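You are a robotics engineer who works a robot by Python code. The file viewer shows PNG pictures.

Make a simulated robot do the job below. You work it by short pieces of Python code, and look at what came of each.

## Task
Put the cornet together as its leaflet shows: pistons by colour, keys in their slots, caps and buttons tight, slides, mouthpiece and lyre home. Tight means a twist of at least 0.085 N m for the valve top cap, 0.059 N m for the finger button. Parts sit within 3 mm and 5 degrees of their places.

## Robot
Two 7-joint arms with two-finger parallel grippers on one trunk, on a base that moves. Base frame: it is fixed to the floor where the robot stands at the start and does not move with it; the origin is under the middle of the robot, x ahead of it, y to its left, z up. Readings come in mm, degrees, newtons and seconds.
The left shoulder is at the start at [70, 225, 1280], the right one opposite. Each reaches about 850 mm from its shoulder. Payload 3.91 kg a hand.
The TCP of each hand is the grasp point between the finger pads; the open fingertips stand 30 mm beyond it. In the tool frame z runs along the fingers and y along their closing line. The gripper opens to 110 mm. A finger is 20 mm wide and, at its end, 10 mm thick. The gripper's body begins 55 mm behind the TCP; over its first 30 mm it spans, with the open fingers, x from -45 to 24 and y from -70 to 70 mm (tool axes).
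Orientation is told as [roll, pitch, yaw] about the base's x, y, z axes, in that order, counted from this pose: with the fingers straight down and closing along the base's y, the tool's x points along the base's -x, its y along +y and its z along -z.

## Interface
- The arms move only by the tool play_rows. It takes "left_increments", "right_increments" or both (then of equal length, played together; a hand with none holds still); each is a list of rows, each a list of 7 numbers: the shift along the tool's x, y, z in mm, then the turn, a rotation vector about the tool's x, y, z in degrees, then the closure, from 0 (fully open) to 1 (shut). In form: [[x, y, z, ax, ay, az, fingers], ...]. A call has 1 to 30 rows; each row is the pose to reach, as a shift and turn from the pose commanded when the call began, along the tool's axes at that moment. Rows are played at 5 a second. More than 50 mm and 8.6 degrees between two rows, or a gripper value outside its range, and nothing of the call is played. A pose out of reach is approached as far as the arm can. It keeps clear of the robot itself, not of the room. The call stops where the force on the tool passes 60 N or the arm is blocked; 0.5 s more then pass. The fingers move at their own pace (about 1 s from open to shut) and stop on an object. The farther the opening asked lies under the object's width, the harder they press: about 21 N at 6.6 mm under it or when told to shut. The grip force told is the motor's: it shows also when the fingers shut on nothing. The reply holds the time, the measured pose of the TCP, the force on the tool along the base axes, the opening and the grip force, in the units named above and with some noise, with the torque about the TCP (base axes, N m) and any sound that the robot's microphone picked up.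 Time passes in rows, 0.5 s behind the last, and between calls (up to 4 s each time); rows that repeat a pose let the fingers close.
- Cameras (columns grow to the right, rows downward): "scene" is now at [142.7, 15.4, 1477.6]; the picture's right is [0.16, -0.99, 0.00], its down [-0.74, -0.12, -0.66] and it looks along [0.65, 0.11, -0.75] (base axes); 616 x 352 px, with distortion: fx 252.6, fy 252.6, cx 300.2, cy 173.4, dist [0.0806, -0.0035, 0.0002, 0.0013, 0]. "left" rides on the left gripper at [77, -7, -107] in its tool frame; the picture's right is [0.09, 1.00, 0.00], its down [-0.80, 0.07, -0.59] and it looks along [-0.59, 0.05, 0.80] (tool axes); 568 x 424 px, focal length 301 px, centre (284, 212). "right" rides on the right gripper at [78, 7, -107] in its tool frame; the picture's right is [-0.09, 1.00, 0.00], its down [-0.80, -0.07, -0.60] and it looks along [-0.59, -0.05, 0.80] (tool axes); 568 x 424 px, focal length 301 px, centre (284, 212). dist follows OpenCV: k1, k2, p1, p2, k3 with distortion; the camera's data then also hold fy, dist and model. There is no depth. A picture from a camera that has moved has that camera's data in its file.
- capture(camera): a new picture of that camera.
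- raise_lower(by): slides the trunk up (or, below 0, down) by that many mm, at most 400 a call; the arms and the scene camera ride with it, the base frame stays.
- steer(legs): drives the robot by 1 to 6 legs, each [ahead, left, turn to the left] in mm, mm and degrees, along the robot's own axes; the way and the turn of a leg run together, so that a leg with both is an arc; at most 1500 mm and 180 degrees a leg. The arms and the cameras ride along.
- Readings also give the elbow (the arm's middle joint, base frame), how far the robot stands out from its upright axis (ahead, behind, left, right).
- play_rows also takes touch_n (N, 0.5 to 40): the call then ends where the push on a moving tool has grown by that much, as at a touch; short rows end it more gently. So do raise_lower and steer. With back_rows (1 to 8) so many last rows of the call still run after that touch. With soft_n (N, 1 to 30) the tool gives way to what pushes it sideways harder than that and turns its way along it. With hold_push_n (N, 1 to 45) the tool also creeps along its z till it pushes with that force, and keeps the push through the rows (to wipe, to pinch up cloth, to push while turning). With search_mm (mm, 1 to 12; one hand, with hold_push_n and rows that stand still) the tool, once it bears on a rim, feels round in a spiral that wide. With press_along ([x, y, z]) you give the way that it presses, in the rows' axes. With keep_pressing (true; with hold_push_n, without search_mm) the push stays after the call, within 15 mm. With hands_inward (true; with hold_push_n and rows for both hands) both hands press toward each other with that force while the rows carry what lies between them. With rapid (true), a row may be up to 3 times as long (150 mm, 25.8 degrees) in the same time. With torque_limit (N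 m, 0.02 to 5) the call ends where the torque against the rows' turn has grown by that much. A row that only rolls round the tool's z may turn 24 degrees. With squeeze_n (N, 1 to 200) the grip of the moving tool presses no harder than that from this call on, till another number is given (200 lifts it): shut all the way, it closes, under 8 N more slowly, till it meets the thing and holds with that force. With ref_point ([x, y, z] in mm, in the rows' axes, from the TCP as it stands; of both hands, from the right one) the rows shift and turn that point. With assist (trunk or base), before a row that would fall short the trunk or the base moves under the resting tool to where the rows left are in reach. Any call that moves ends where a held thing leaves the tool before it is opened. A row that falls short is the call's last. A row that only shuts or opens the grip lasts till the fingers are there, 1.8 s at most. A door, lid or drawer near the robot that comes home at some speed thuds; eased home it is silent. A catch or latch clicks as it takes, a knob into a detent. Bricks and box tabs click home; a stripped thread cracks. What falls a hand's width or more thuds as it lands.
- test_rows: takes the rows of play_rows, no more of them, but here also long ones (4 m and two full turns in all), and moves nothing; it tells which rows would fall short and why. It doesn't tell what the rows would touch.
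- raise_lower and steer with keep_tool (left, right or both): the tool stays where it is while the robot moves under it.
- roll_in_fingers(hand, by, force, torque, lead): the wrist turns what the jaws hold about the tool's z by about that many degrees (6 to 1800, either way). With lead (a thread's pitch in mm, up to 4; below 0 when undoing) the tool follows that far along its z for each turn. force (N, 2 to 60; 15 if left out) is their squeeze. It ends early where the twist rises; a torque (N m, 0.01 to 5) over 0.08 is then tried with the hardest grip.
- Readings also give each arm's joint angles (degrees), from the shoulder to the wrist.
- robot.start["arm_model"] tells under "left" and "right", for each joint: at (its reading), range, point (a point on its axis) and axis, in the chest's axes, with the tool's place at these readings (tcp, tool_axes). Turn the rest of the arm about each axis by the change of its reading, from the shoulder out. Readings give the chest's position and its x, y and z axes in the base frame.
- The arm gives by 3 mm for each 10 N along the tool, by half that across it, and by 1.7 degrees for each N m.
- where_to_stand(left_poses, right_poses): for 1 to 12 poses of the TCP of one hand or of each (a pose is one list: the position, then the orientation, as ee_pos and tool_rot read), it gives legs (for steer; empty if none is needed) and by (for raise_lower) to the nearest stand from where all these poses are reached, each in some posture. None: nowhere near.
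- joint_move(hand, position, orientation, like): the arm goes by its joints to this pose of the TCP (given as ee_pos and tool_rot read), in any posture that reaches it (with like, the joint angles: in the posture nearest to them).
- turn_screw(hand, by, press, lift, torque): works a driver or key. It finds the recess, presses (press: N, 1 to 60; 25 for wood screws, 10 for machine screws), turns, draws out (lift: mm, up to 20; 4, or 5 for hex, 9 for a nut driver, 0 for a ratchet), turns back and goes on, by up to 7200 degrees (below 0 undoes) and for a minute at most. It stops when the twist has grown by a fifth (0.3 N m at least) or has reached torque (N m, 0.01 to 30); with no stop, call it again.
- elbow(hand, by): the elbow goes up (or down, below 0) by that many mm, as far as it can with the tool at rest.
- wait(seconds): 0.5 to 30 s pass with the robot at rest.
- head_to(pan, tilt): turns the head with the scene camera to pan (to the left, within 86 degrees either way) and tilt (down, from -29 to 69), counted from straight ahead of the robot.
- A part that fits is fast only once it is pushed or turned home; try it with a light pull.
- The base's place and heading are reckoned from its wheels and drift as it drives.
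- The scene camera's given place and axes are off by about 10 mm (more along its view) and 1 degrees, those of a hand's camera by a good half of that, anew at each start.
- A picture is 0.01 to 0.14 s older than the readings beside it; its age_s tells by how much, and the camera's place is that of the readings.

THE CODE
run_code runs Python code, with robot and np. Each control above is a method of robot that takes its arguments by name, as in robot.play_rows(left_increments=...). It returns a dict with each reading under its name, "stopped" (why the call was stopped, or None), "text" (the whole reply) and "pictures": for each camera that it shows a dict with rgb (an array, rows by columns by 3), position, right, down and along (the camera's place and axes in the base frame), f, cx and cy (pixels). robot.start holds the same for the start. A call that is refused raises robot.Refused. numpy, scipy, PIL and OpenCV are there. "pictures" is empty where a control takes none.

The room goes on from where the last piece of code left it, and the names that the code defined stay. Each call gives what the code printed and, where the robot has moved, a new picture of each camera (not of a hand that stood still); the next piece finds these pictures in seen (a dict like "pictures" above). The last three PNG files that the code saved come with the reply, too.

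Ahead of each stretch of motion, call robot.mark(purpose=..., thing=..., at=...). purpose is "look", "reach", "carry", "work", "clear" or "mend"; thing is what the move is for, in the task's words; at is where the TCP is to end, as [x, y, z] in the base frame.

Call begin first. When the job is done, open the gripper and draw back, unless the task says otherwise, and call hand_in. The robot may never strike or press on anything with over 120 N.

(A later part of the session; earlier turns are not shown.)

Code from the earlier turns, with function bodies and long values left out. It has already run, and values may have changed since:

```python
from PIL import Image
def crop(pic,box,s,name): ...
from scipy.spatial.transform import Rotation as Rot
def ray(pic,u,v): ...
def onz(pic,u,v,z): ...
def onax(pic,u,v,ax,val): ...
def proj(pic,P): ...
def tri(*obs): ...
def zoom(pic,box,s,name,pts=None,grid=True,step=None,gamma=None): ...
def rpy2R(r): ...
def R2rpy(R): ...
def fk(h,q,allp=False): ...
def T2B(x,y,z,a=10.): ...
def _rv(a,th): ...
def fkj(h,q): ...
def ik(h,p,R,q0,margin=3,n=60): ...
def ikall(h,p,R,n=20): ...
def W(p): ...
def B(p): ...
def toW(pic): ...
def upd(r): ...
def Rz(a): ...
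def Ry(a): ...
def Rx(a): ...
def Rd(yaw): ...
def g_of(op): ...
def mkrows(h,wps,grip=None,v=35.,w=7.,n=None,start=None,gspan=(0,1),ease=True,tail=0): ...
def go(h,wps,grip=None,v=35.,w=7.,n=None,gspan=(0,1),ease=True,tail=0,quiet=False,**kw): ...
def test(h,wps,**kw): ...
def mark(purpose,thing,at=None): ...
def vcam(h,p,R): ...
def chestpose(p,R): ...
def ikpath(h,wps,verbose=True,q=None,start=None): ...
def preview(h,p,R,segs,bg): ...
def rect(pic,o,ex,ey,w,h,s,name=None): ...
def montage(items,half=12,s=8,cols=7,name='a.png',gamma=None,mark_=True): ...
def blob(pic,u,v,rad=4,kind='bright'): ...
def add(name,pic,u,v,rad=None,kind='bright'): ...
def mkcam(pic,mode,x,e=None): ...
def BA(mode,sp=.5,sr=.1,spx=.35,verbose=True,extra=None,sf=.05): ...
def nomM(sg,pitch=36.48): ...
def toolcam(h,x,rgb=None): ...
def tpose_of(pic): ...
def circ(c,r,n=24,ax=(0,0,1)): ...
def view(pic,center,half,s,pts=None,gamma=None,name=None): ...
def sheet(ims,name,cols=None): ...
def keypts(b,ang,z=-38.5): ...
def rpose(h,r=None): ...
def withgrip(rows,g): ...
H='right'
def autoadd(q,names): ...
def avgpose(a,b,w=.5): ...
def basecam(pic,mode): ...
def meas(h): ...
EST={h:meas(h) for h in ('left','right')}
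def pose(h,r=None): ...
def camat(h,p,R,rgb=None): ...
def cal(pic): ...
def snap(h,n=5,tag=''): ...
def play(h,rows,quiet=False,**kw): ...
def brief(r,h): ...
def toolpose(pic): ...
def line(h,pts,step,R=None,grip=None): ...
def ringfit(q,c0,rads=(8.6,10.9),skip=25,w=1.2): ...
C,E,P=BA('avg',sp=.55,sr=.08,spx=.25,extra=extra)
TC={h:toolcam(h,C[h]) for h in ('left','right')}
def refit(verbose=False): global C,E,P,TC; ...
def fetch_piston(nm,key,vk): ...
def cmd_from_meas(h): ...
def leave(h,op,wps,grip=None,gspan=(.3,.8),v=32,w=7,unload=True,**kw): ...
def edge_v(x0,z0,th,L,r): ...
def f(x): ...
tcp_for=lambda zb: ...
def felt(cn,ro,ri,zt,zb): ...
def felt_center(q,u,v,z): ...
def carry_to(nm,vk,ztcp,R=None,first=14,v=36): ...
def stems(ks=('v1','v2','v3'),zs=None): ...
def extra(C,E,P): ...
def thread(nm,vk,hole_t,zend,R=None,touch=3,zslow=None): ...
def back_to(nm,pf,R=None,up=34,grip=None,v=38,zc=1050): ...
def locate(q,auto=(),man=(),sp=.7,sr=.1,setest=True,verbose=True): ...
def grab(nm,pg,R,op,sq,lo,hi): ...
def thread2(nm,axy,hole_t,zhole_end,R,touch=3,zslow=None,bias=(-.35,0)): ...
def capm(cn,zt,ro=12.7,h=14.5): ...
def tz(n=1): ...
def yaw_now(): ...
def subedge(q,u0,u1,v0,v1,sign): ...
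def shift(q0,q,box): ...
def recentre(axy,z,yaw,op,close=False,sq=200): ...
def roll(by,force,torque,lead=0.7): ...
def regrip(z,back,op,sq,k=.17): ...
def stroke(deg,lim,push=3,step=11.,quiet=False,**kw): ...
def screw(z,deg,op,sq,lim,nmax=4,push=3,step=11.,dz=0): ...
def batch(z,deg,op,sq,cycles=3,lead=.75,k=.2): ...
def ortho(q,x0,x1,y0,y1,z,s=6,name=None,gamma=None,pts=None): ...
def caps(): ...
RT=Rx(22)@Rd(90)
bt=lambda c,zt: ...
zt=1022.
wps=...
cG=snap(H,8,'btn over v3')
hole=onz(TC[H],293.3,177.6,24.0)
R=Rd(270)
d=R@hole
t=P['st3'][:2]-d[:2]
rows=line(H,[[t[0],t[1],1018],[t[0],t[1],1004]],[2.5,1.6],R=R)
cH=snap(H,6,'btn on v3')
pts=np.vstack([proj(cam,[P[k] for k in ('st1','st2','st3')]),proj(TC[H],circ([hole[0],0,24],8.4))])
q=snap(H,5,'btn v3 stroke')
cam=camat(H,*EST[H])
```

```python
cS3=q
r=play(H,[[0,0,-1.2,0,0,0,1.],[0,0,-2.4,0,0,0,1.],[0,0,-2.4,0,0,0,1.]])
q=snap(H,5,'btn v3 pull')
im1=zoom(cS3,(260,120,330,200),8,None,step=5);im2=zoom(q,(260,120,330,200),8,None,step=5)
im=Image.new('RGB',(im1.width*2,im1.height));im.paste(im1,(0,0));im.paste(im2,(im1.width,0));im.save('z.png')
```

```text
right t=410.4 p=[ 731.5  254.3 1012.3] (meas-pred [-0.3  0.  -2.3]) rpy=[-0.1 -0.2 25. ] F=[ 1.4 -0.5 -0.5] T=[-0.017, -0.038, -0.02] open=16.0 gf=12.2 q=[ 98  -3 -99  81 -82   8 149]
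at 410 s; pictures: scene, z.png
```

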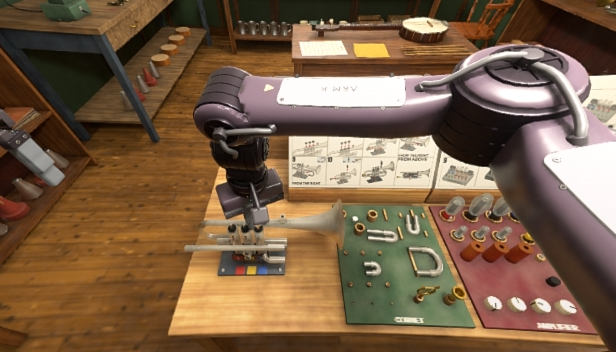

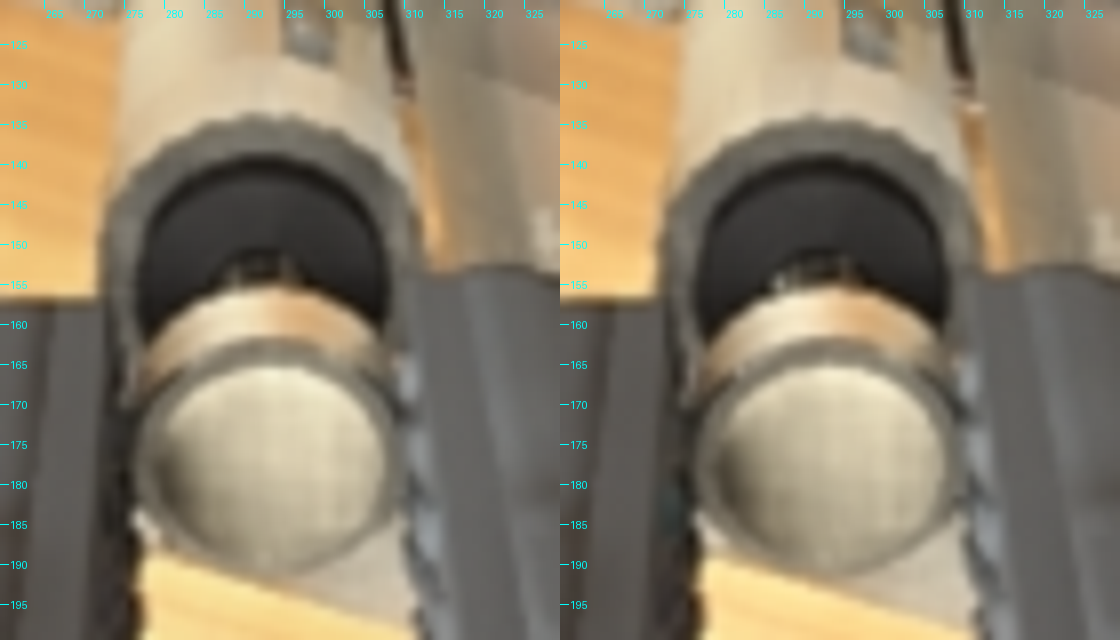

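```python
r=play(H,[[0,0,-1.5,0,0,0,1.],[0,0,-1.5,0,0,0,1.],[0,0,-1.5,0,0,0,1.]])
q=snap(H,5,'btn v3 pull')
im1=zoom(cS3,(260,120,330,200),8,None,step=5);im2=zoom(q,(260,120,330,200),8,None,step=5)
im=Image.new('RGB',(im1.width*2,im1.height));im.paste(im1,(0,0));im.paste(im2,(im1.width,0));im.save('z.png')
```

```text
right t=411.1 p=[ 731.7  254.3 1013. ] (meas-pred [ 0.6 -0.2 -2.9]) rpy=[-0.1 -0.2 25. ] F=[ 3.1  2.2 -4.1] T=[0.06, -0.061, 0.0] open=16.0 gf=12.3 q=[  99   -3 -100   82  -80   10  150]
at 411 s; pictures: scene, z.png
```

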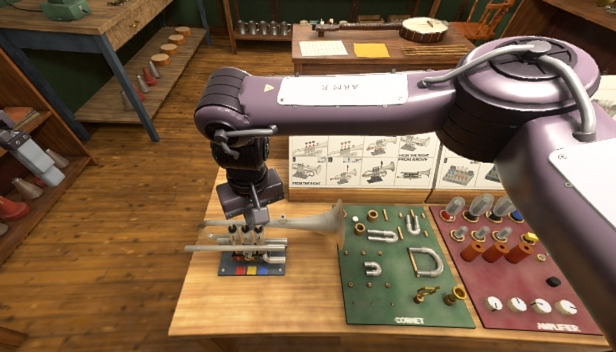

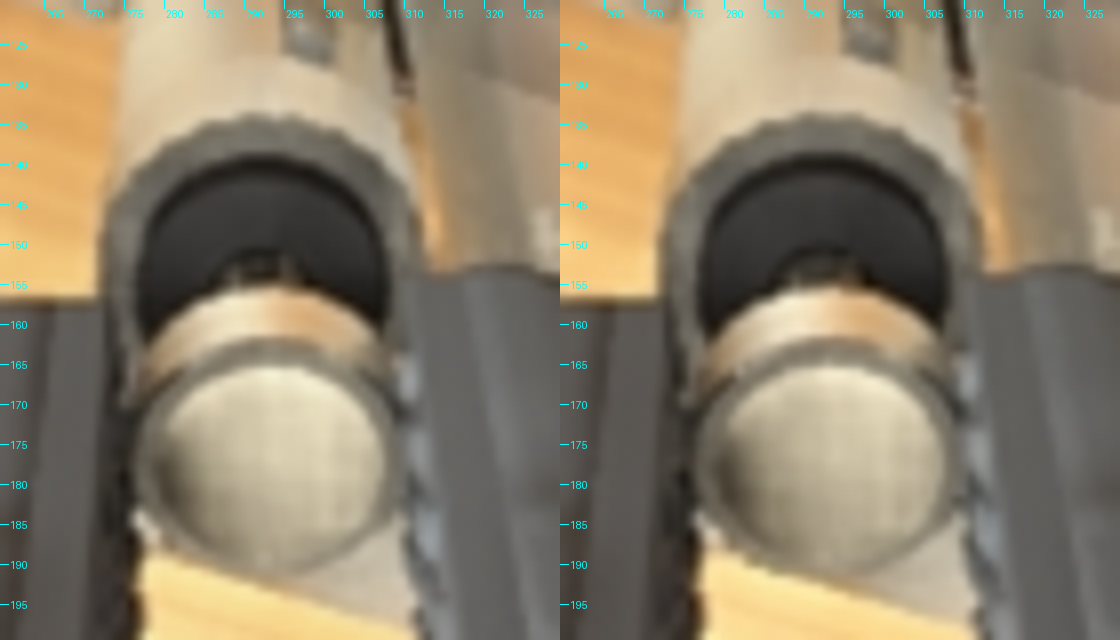

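```python
r=regrip(1011.3,295,22,12);brief(r,H)
if not r['stopped']:
    r=stroke(275,0.08,3,step=17.)
    q=snap(H,5,'btn v3 stroke')
    cam=camat(H,*EST[H])
    zoom(q,(230,110,360,220),7,'z.png',pts=np.vstack([proj(cam,[P[k] for k in ('st1','st2','st3')]),proj(TC[H],circ([hole[0],0,24],8.4))]),step=5)
```

```text
right t=415.4 p=[ 732.3  254.5 1010.6] (meas-pred [ 0.5 -0.8  1. ]) rpy=[  0.   -0.1 -40. ] F=[-1.1 -1.2  1.2] T=[-0.047, 0.079, 0.03] open=16.1 gf=11.8 q=[ 121  -11 -126   88  -49   31 -129]
right t=419.3 p=[ 733.6  253.8 1009.8] (meas-pred [ 1.3 -0.6 -0.8]) rpy=[ 0.   0.1 44.9] F=[-1.   0.1  2.3] T=[-0.003, 0.041, 0.01] open=16.1 gf=11.0 q=[ 95  -2 -96  80 -85   6 127]
at 419 s; pictures: scene, right, z.png
```

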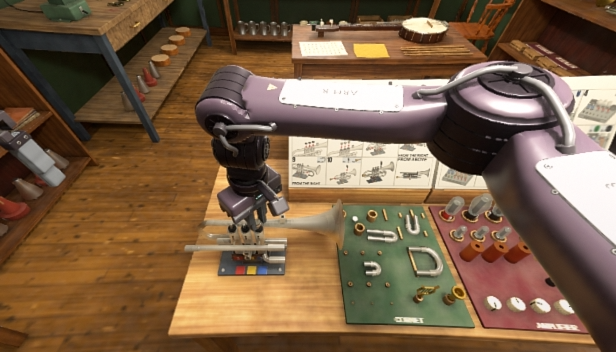

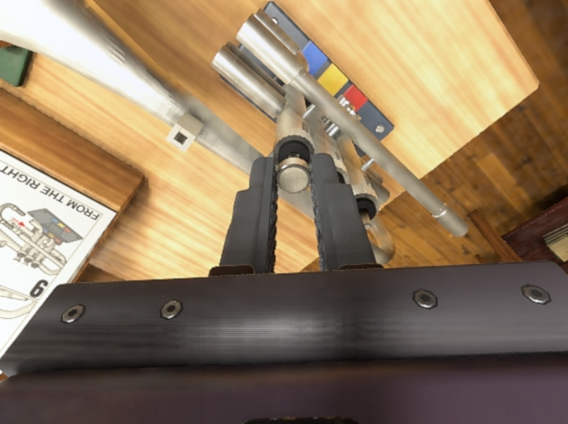

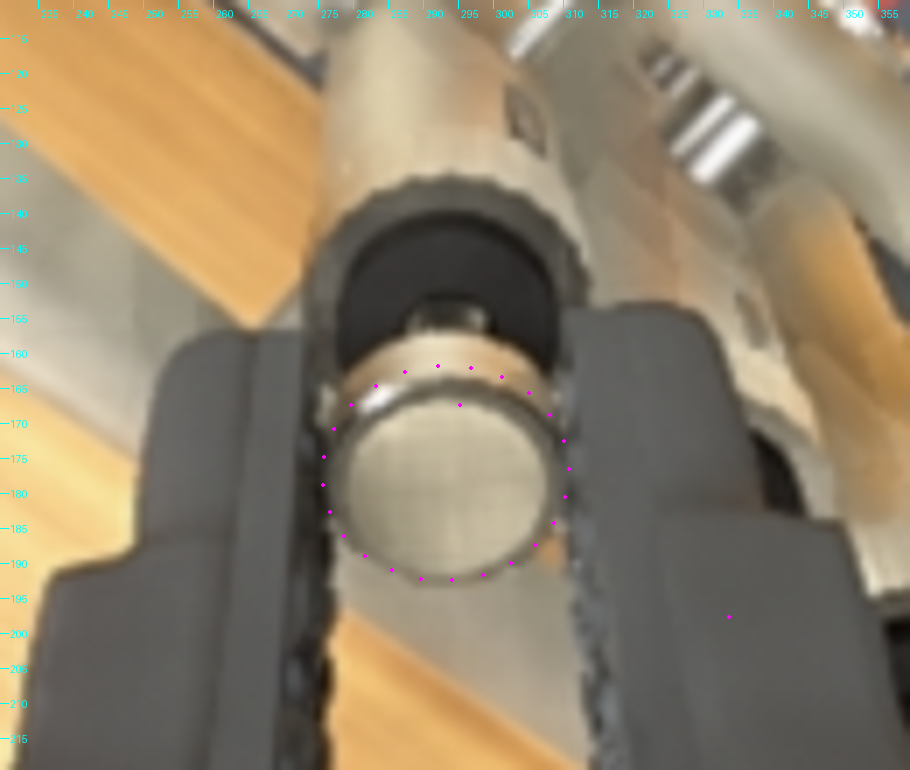

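```python
r=screw(1010.2,275,22,12,0.075,nmax=2,push=3,step=17.,dz=-.5)
brief(r,H)
q=snap(H,5,'btn v3 stroke')
cam=camat(H,*EST[H])
zoom(q,(230,110,360,220),7,'z.png',pts=np.vstack([proj(cam,[P[k] for k in ('st1','st2','st3')]),proj(TC[H],circ([hole[0],0,24],8.4))]),step=5)
```

```text
stroke 0 F [-0.4 -0.7  2. ] Tz 0.00 open 16.0 p [ 731.3  253.3 1010.7] yaw 44.8 None
 stroke 1 F [-1.4 -0.3  2.3] Tz 0.03 open 16.0 p [ 732.6  253.4 1008.6] yaw 45.0 None
right t=436.4 p=[ 732.6  253.4 1008.6] (meas-pred [ 1.1  0.1 -2.1]) rpy=[ 0.2  0.2 45. ] F=[-1.4 -0.3  2.3] T=[0.02, -0.003, 0.03] open=16.0 gf=12.8 q=[ 94  -2 -96  80 -85   6 127]
at 436 s; pictures: scene, z.png
```

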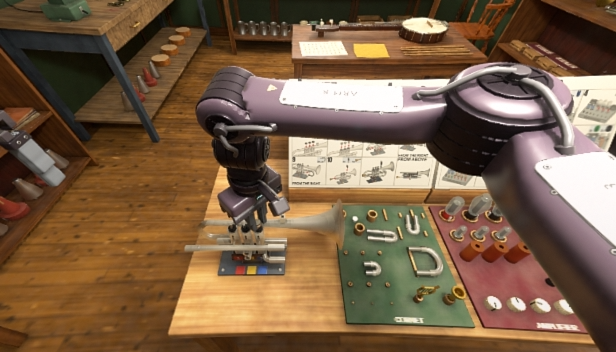

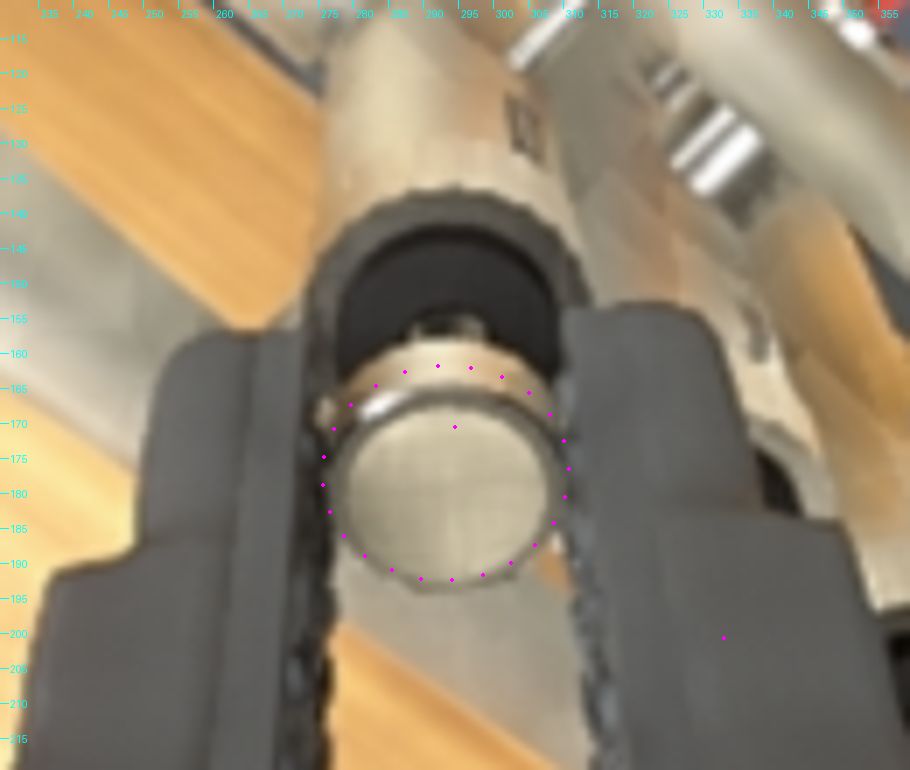

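```python
cS4=q
r=screw(1009.2,275,22,12,0.075,nmax=1,push=3,step=17.,dz=-.5)
brief(r,H)
q=snap(H,5,'btn v3 stroke')
cam=camat(H,*EST[H])
zoom(q,(230,110,360,220),7,'z.png',pts=np.vstack([proj(cam,[P[k] for k in ('st1','st2','st3')]),proj(TC[H],circ([hole[0],0,24],8.4))]),step=5)
```

```text
right t=441.9 p=[ 732.3  253.4 1008.3] (meas-pred [-0.  -0.1 -1.3]) rpy=[ -0.   -0.1 -76.8] F=[ 0.5 -0.9 -0.9] T=[-0.012, -0.008, -0.02] open=16.0 gf=12.3 q=[ 115   -8 -119   87  -58   26  -98]
    stopped in row 4 (right hand): the torque grew by the amount asked; the commanded pose is now the measured one
   STOPPED: stopped in row 4 (right hand): the torque grew by the amount asked; the commanded pose is now the measured one
 stroke 0 F [ 0.5 -0.9 -0.9] Tz -0.02 open 16.0 p [ 732.3  253.4 1008.3] yaw -76.8 stopped in row 4 (right hand): the torque grew by the amount asked; the commanded pose is now the measured one
right t=441.9 p=[ 732.3  253.4 1008.3] (meas-pred [-0.  -0.1 -1.3]) rpy=[ -0.   -0.1 -76.8] F=[ 0.5 -0.9 -0.9] T=[-0.012, -0.008, -0.02] open=16.0 gf=12.3 q=[ 115   -8 -119   87  -58   26  -98]
    stopped in row 4 (right hand): the torque grew by the amount asked; the commanded pose is now the measured one
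   STOPPED: stopped in row 4 (right hand): the torque grew by the amount asked; the commanded pose is now the measured one
at 442 s; pictures: scene, right, z.png
```

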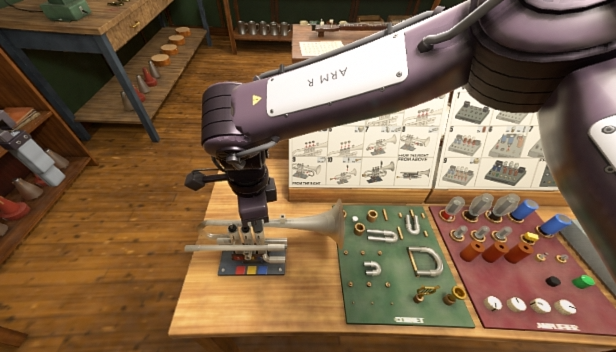

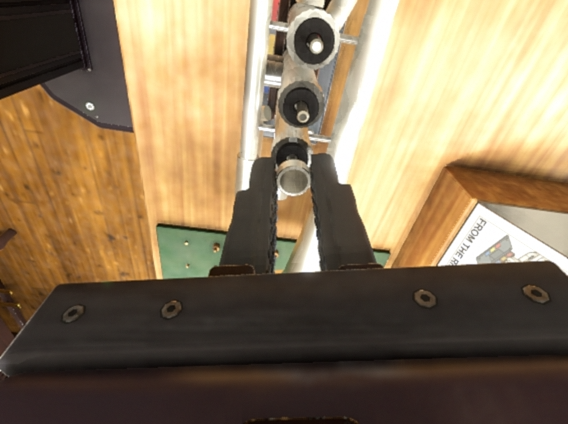

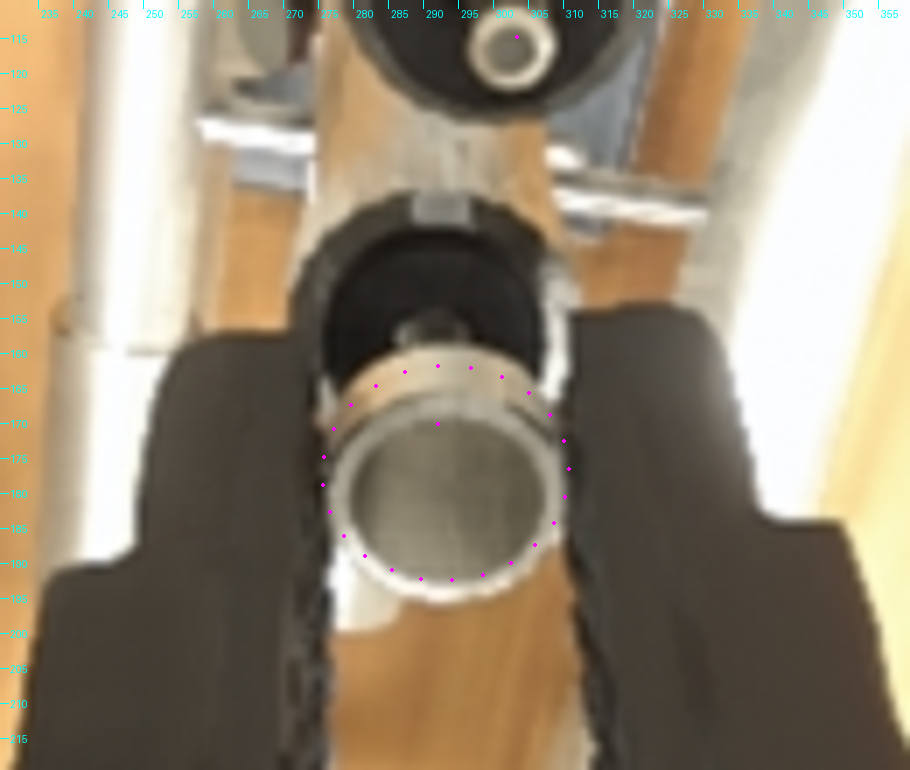

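```python
r=roll(30,15,0.078,0.7)
q=snap(H,4,'after roll btn v3')
```

```text
right t=453.5 p=[ 733.5  254.4 1008.4] (meas-pred 0) rpy=[  -0.4   -0.3 -106.2] F=[-1.  -0.2  0.1] T=[0.048, -0.018, 0.0] open=25.8 gf=0.1 q=[ 111   -6 -115   85  -65   23  -72]
    fingers rolled: 12.0 | strokes: 2 | stopped: the twist at the wrist rose to the torque asked for
   STOPPED: the twist at the wrist rose to the torque asked for
at 454 s; pictures: scene, right
```

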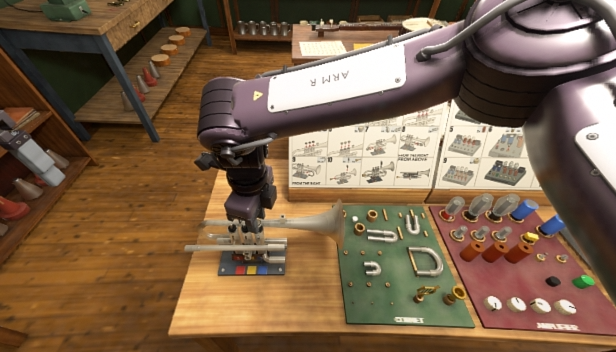

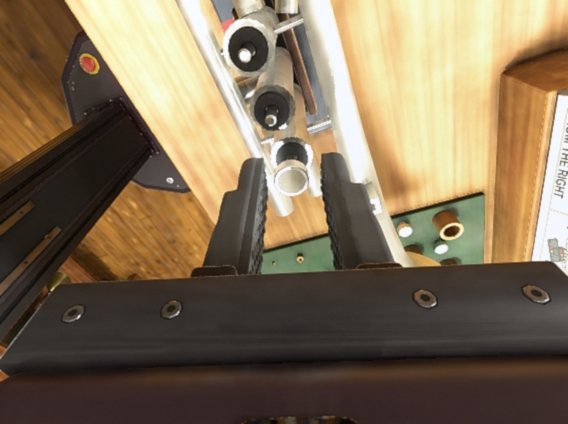

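```python
bc=np.array([808.5,44.1,820.2]);pf=bc-50*RT[:,2]
p0,R0=EST[H]
wps=[(p0+[0,0,22],Rd(250)),([p0[0]+10,p0[1]-70,1055],Rd(215)),([780,50,1055],Rd(150)),([pf[0],-22,1000],Rx(14)@Rd(105)),([pf[0],pf[1]-22,915],RT),(pf,RT)]
ikpath(H,wps)
mark('reach','finger button',pf)
r=go(H,wps,v=38,w=8.4,grip=g_of(30),gspan=(.2,.7))
cBt=snap(H,6,'over btn3')
cam=camat(H,*EST[H])
zoom(cBt,(250,110,340,190),10,'z.png',pts=proj(cam,np.vstack([circ([808.5,44.1,822.7],8.3),circ([808.5,44.1,817.7],8.3)])))
```

```text
[ 734.  254. 1030.] [   0.    0. -110.] q [ 112.   -6. -113.   84.  -67.   25.  -70.] err 0.0 worst 0.1
[ 744.  184. 1055.] [   0.    0. -145.] q [ 112.    8. -109.   93.  -74.   21.  -41.] err 0.1 worst 0.1
[ 780   50 1055] [  0.   0. 150.] q [ 109.   29. -108.   97.  -80.   15.    6.] err 0.0 worst 0.1
[ 808.  -22. 1000.] [ -4. -14. 105.] q [  98.   46. -105.   92.  -70.   15.   33.] err 0.0 worst 0.1
[808.   3. 915.] [  0. -22.  90.] q [  85.   45. -104.   87.  -57.   13.   44.] err 0.2 worst 0.2
[808.  25. 867.] [  0. -22.  90.] q [  79.   40. -105.   82.  -52.   11.   43.] err 0.1 worst 0.2
right t=459.5 p=[808.7  25.5 865.3] (meas-pred [ 0.3  0.2 -2.3]) rpy=[ -0. -22.  90.] F=[0.3 0.9 0.2] T=[-0.031, -0.005, 0.01] open=28.9 gf=0.0 q=[  85   39 -115   85  -46   14   48]
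at 460 s; pictures: scene, right, z.png
```

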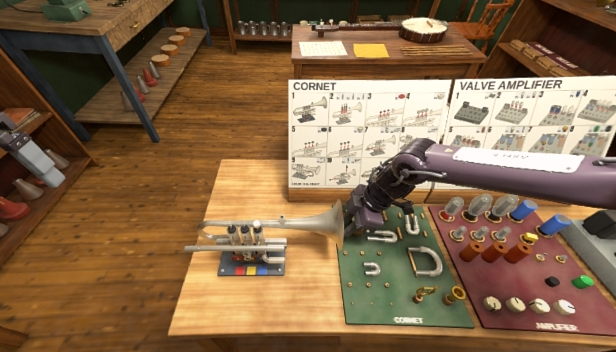

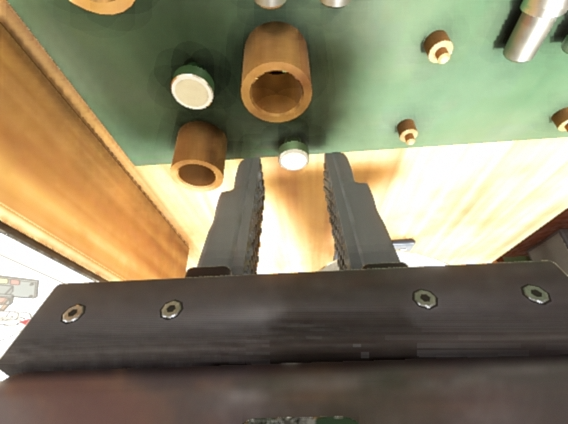

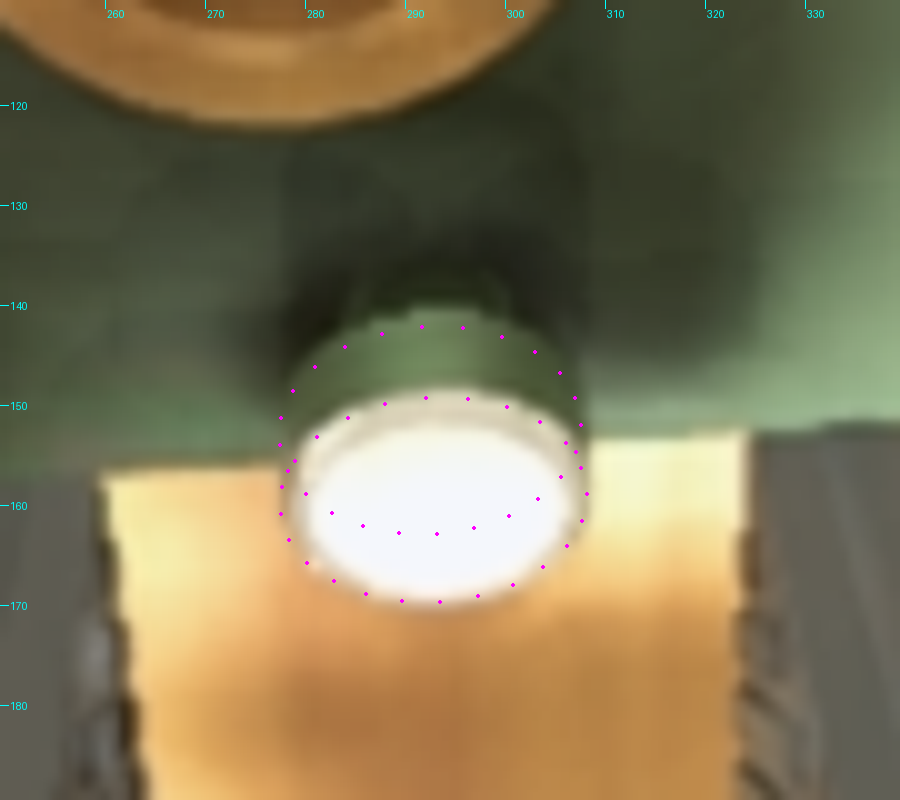

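```python
bc=np.array([808.5,44.1,819.7]);pg=bc-25.5*RT[:,2]
RT2=Rz(25)@RT
t=P['st1'][:2]-25.5*RT2[:2,2];zt=1018.
grab('finger button',pg,RT,30,12,13,19)
top_t=RT.T@(np.array([808.5,44.1,822.7])-EST[H][0]);print(top_t)
p0=EST[H][0]
wps=[(p0+[0,-3,14],RT),([p0[0],p0[1]-22,895],RT),([p0[0]-3,-14,960],RT),([790,8,1035],RT),([t[0]+14,120,1060],Rz(12)@RT),([t[0],t[1]-18,1040],RT2),([t[0],t[1],zt],RT2)]
ikpath(H,wps+[(np.r_[P['st1'][:2]-25.5*(Rz(a)@RT)[:2,2],1008],Rz(a)@RT) for a in (0,-30,-60)])
mark('carry','finger button',[t[0],t[1],zt])
r=go(H,wps,v=36,w=8)
cG=snap(H,8,'btn over v1')
cam=camat(H,*EST[H])
pp,RR=EST[H]
pts=np.vstack([proj(cam,[P[k] for k in ('st1','st2')]),proj(cam,circ(pp+RR@top_t,8.3)),proj(cam,circ(pp+RR@top_t-[0,0,6.3],8.3))])
print(pts[:2])
zoom(cG,(255,70,355,205),9,'z.png',pts=pts,step=5)
```

```text
right t=462.3 p=[808.2  34.6 843.4] (meas-pred [-1.2  0.2  0.2]) rpy=[ -0.1 -22.   90.1] F=[-0.3 -0.2  0.6] T=[0.005, 0.03, 0.0] open=16.1 gf=11.8 q=[  82   37 -115   83  -44   12   48]
[-1.04 -0.29 22.75]
[808.  32. 857.] [  0. -22.  90.] q [  84.   37. -114.   83.  -45.   14.   48.] err 0.0 worst 0.1
[808.  13. 895.] [  0. -22.  90.] q [  88.   42. -114.   87.  -49.   15.   48.] err 0.0 worst 0.1
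[805. -14. 960.] [  0. -22.  90.] q [  96.   48. -112.   93.  -56.   19.   48.] err 0.1 worst 0.1
[ 790    8 1035] [  0. -22.  90.] q [ 104.   49. -108.  100.  -63.   21.   54.] err 0.1 worst 0.1
[ 750.  120. 1060.] [  0. -22. 102.] q [ 105.   36. -103.  104.  -63.   22.   61.] err 0.0 worst 0.1
[ 736.  283. 1040.] [  0. -22. 115.] q [ 101.    6. -103.   84.  -60.   25.   59.] err 0.0 worst 0.1
[ 736.  301. 1018.] [  0. -22. 115.] q [  99.    2. -104.   80.  -59.   23.   59.] err 0.0 worst 0.1
[ 732.  300. 1008.] [  0. -22.  90.] q [  95.    7. -100.   89.  -58.    7.   85.] err 0.2 worst 0.2
[ 727.  302. 1008.] [  0. -22.  60.] q [ 92.   5. -97.  95. -64.  -9. 118.] err 0.3 worst 0.3
[ 723.  305. 1008.] [  0. -22.  30.] q [ 92.  -2. -95.  92. -75. -18. 153.] err 0.3 worst 0.3
right t=466.7 p=[ 736.   301.4 1018.8] (meas-pred [0.6 0.1 1.4]) rpy=[  0. -22. 115.] F=[ 0.5 -0.3  0. ] T=[0.006, -0.021, 0.0] open=16.1 gf=12.4 q=[  99    3 -104   82  -59   23   60]
[[292.29 148.39]
 [315.4  106.06]]
at 467 s; pictures: scene, right, z.png
```

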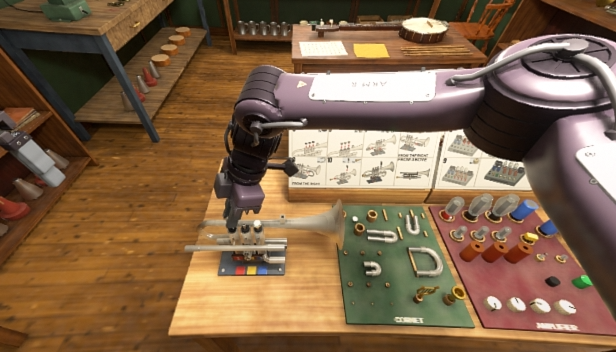

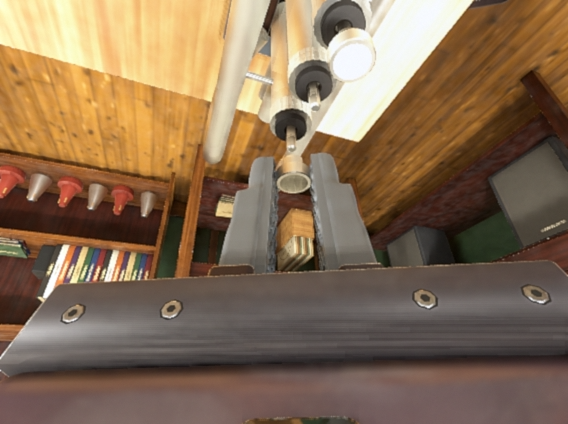

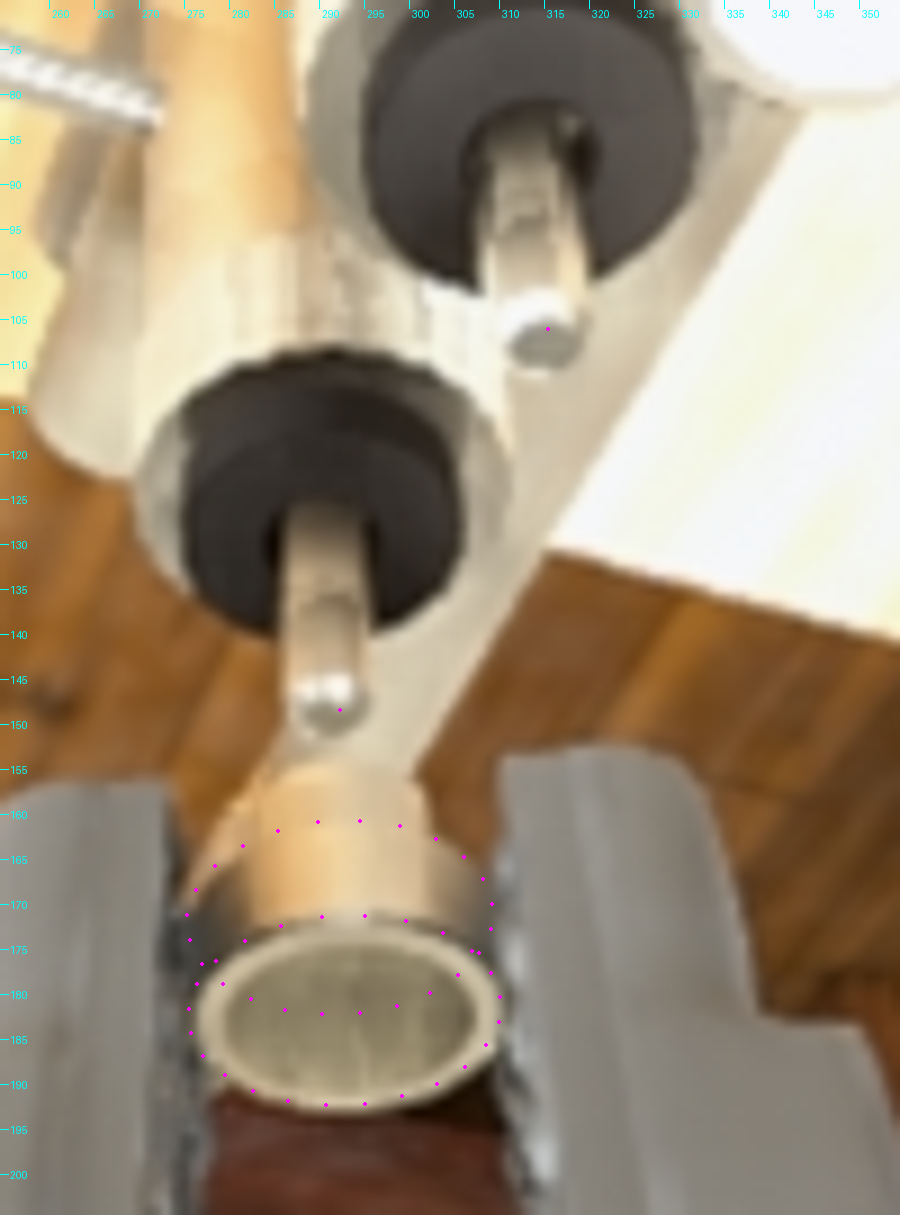

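```python
locate(cG,[],[(P['st1'],(291.4,149.0)),(P['st2'],(315.0,107.9))])
top_t=onz(TC[H],293.3,182.4,22.6);print(top_t)
d=RT2@top_t;t=P['st1'][:2]-d[:2]
mark('carry','finger button',[t[0],t[1],987-d[2]])
rows=line(H,[[t[0],t[1],993.5-d[2]],[t[0],t[1],983-d[2]]],[2.5,1.5],R=RT2)
r=play(H,rows,touch_n=2.5)
cH=snap(H,6,'btn on v1')
cam=camat(H,*EST[H]);pp,RR=EST[H];print('top',pp+RR@top_t)
pts=np.vstack([proj(cam,[P[k] for k in ('st1','st2')]),proj(cam,circ(pp+RR@top_t,8.3)),proj(cam,circ(pp+RR@top_t-[0,0,6.3],8.3))])
zoom(cH,(255,70,355,205),9,'z.png',pts=pts,step=5)
```

```text
located [ 735.98  300.71 1018.62] shift [-0.02 -0.67 -0.16  0.01  0.    0.03] [('m', [0.4, 0.4]), ('m', [-0.3, -0.4])]
[-1.03 -0.04 22.6 ]
right t=469.0 p=[ 736.8  301.4 1007.4] (meas-pred [ 1.2 -0.1  3.9]) rpy=[  0.1 -22.1 114.9] F=[-1.2 -0.6  0.5] T=[0.006, -0.021, 0.0] open=16.1 gf=11.9 q=[  98    3 -105   82  -57   22   60]
    stopped in row 9 (right hand): the force on the tool changed by as much as was asked; the commanded pose now lies on the row's line, as far along as the tool got
   STOPPED: stopped in row 9 (right hand): the force on the tool changed by as much as was asked; the commanded pose now lies on the row's line, as far along as the tool got
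top [732.78 309.97 986.89]
at 469 s; pictures: scene, right, z.png
```

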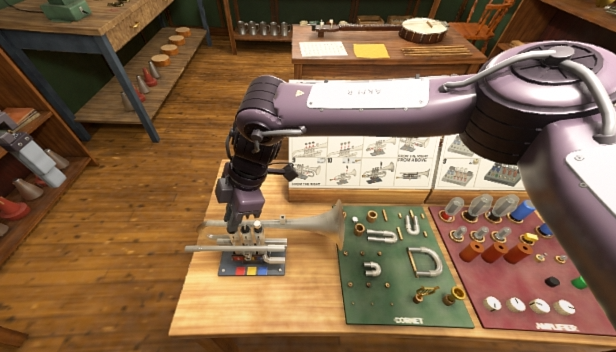

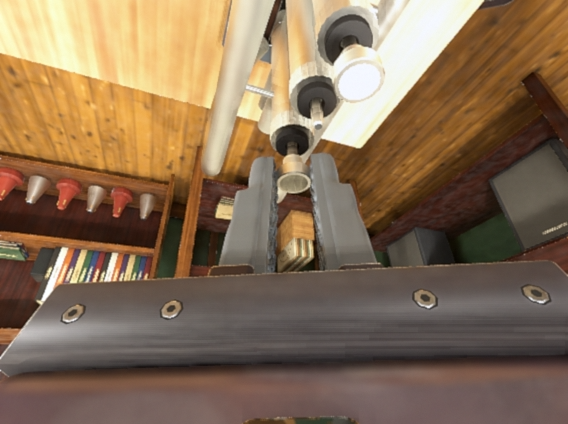

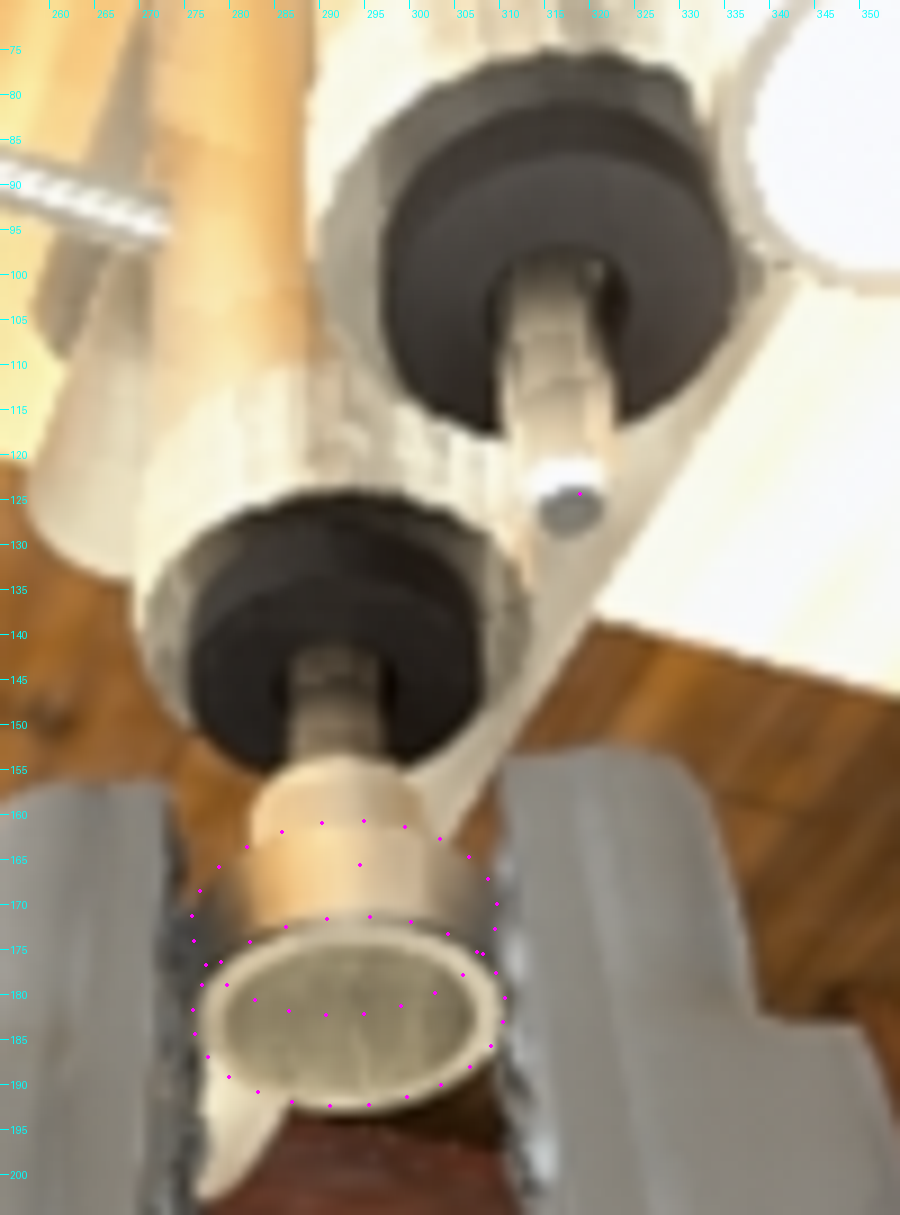

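```python
locate(cH,[],[(P['st2'],(318.0,126.0))])
R=EST[H][1];a=R.T@np.array([0,0,-1.]);c=top_t.copy()
rows=[]
for k in range(1,11):
    rv=a*8.0*k;rows.append([float(x) for x in c-Rot.from_rotvec(np.radians(rv)).apply(c)]+[float(x) for x in rv]+[1.])
mark('work','finger button',EST[H][0])
r=play(H,rows,hold_push_n=3,press_along=[float(x) for x in a],torque_limit=0.1)
q=snap(H,6,'btn v1 started')
cam=camat(H,*EST[H]);pp,RR=EST[H];print('top',pp+RR@top_t)
pts=np.vstack([proj(cam,[P[k] for k in ('st1','st2')]),proj(cam,circ(pp+RR@top_t,8.3)),proj(cam,circ(pp+RR@top_t-[0,0,6.3],8.3))])
zoom(q,(225,90,335,205),8,'z.png',pts=pts,step=5)
```

```text
located [ 736.59  300.8  1007.09] shift [-0.18 -0.6  -0.35 -0.    0.   -0.  ] [('m', [0.0, -0.1])]
right t=471.5 p=[ 724.1  304.2 1007.9] (meas-pred [-0.8  0.3  0.8]) rpy=[ -0.1 -22.5  35.1] F=[ 0.9 -0.4  1.4] T=[-0.015, -0.028, -0.01] open=16.1 gf=12.4 q=[ 90   0 -94  94 -74 -20 147]
top [731.96 309.66 987.39]
at 471 s; pictures: scene, right, z.png
```

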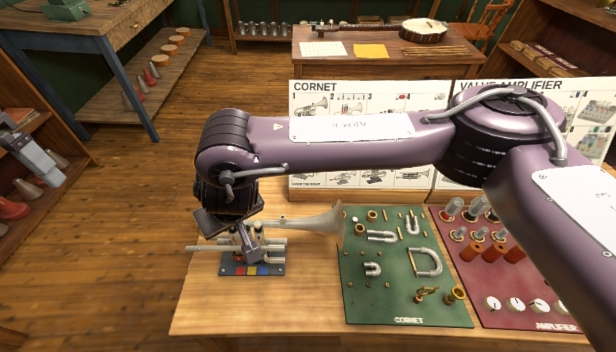

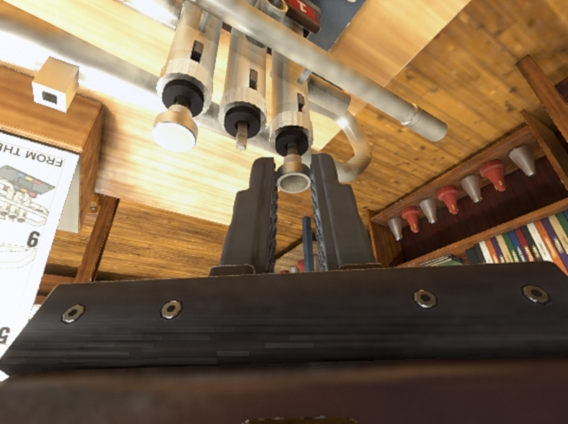

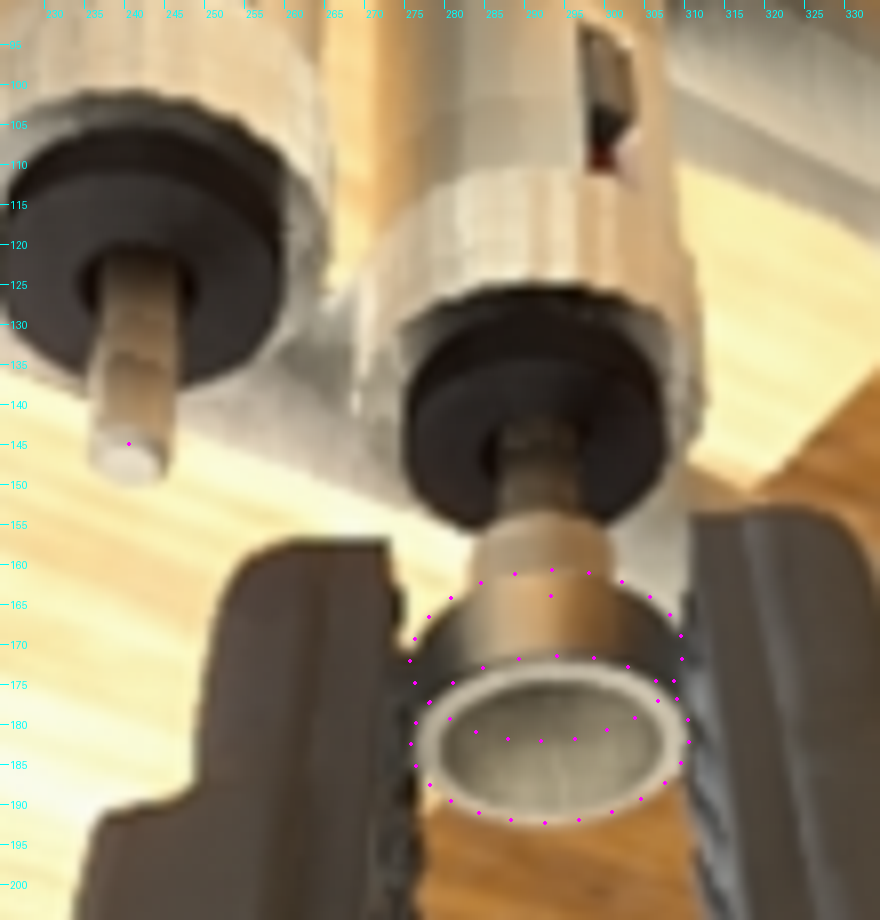

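```python
cV1=q
locate(q,[],[(P['st2'],(240.9,147.3))])
p0,R0=EST[H];g=g_of(23)
tp=np.r_[P['st1'][:2],1010.6];Ru=Rd(35)
rows=[[0,0,0,0,0,0,g]]
rvf=Rot.from_matrix(R0.T@Ru).as_rotvec();dt=R0.T@(tp-p0)
for k in (1,2,3): rows.append([float(x) for x in dt*k/3]+[float(x) for x in np.degrees(rvf*k/3)]+[g])
n=13
for k in range(1,n+1):
    rows.append([float(x) for x in dt]+[float(x) for x in np.degrees(Rot.from_matrix(R0.T@Rd(35+285*k/n)).as_rotvec())]+[g])
print(np.round(rows,1)[[3,4,10,11,12,13,-1]])
print(robot.test_rows(right_increments=rows)['text'])
```

```text
located [ 723.55  303.83 1007.14] shift [-0.52 -0.38 -0.74  0.    0.01 -0.  ] [('m', [-0.0, -0.1])]
[[ -10.7    0.4    0.7   -0.1   22.5    0.1    0.8]
 [ -10.7    0.4    0.7   -4.4   22.2  -21.6    0.8]
 [ -10.7    0.4    0.7  -30.     7.  -150.8    0.8]
 [ -10.7    0.4    0.7  -34.2    1.3 -172.     0.8]
 [ -10.7    0.4    0.7   31.7    4.9  159.9    0.8]
 [ -10.7    0.4    0.7   27.5    9.9  138.6    0.8]
 [ -10.7    0.4    0.7   14.6   19.2   74.     0.8]]
right hand would fall short: row 13, 14, 15, 16, 17 (row 13: joint 5, 7 at its end (1 is at the shoulder); short by 1.0 mm and 134.0 degrees; another posture of the arm reaches the last pose; with assist the robot looks for a place from which the rows are in reach)
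at 471 s; pictures: scene
```

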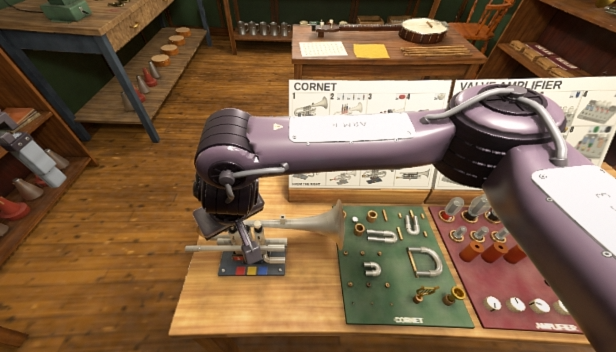

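```python
def unwrap(rows):
    out=[];prev=np.zeros(3)
    for rw in rows:
        v=np.array(rw[3:6]);n=np.linalg.norm(v)
        if n>1e-6:
            c=[v,v*(1-360/n)]
            v=min(c,key=lambda x:np.linalg.norm(x-prev))
        prev=v;out.append(rw[:3]+[float(x) for x in v]+[rw[6]])
    return out
rows=unwrap(rows);print(np.round(rows,1)[[3,4,10,11,12,13,-1]])
rows2=rows+[rows[-1][:6]+[1.]]
try: print(robot.test_rows(right_increments=rows2)['text'])
except Exception as e: print(e)
```

```text
[[ -10.7    0.4    0.7   -0.1   22.5    0.1    0.8]
 [ -10.7    0.4    0.7   -4.4   22.2  -21.6    0.8]
 [ -10.7    0.4    0.7  -30.     7.  -150.8    0.8]
 [ -10.7    0.4    0.7  -34.2    1.3 -172.     0.8]
 [ -10.7    0.4    0.7  -38.3   -6.  -193.1    0.8]
 [ -10.7    0.4    0.7  -42.4  -15.3 -213.7    0.8]
 [ -10.7    0.4    0.7  -53.   -69.5 -268.2    0.8]]
every row is in reach
at 471 s; pictures: scene
```

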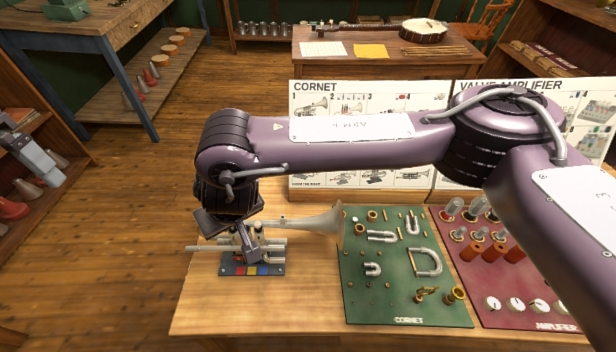

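```python
try:
    r=play(H,rows2,squeeze_n=12)
except robot.Refused as e:
    print('refused',e)
    r=play(H,rows[:4]);r=regrip(1010.6,285,23,12);brief(r,H)
q=snap(H,4,'btn v1 regrip')
if not r['stopped'] and 14.5<r['right_opening']<17 and np.linalg.norm(r['right_ft_force'])<8:
    r=stroke(265,0.075,3,step=17.)
    q2=snap(H,4,'btn v1 stroke')
im1=zoom(q,(240,120,340,210),7,None,step=5);im2=zoom(q2,(240,120,340,210),7,None,step=5)
im=Image.new('RGB',(im1.width*2,im1.height));im.paste(im1,(0,0));im.paste(im2,(im1.width,0));im.save('z.png')
```

```text
right t=476.8 p=[ 731.5  310.1 1010.3] (meas-pred [-0.4  0.5 -1.3]) rpy=[  0.   0. -40.] F=[-1.  -1.3  1.7] T=[-0.03, 0.005, 0.0] open=16.1 gf=10.2 q=[ 115  -19 -121   76  -56   32 -132]
right t=480.5 p=[ 731.5  310.5 1009.1] (meas-pred [-0.   0.4 -1.1]) rpy=[ 0.1  0.1 54.5] F=[-0.3 -1.9  2.8] T=[-0.104, -0.012, 0.04] open=16.0 gf=12.1 q=[ 94 -14 -96  66 -85   6 116]
at 480 s; pictures: scene, right, z.png
```

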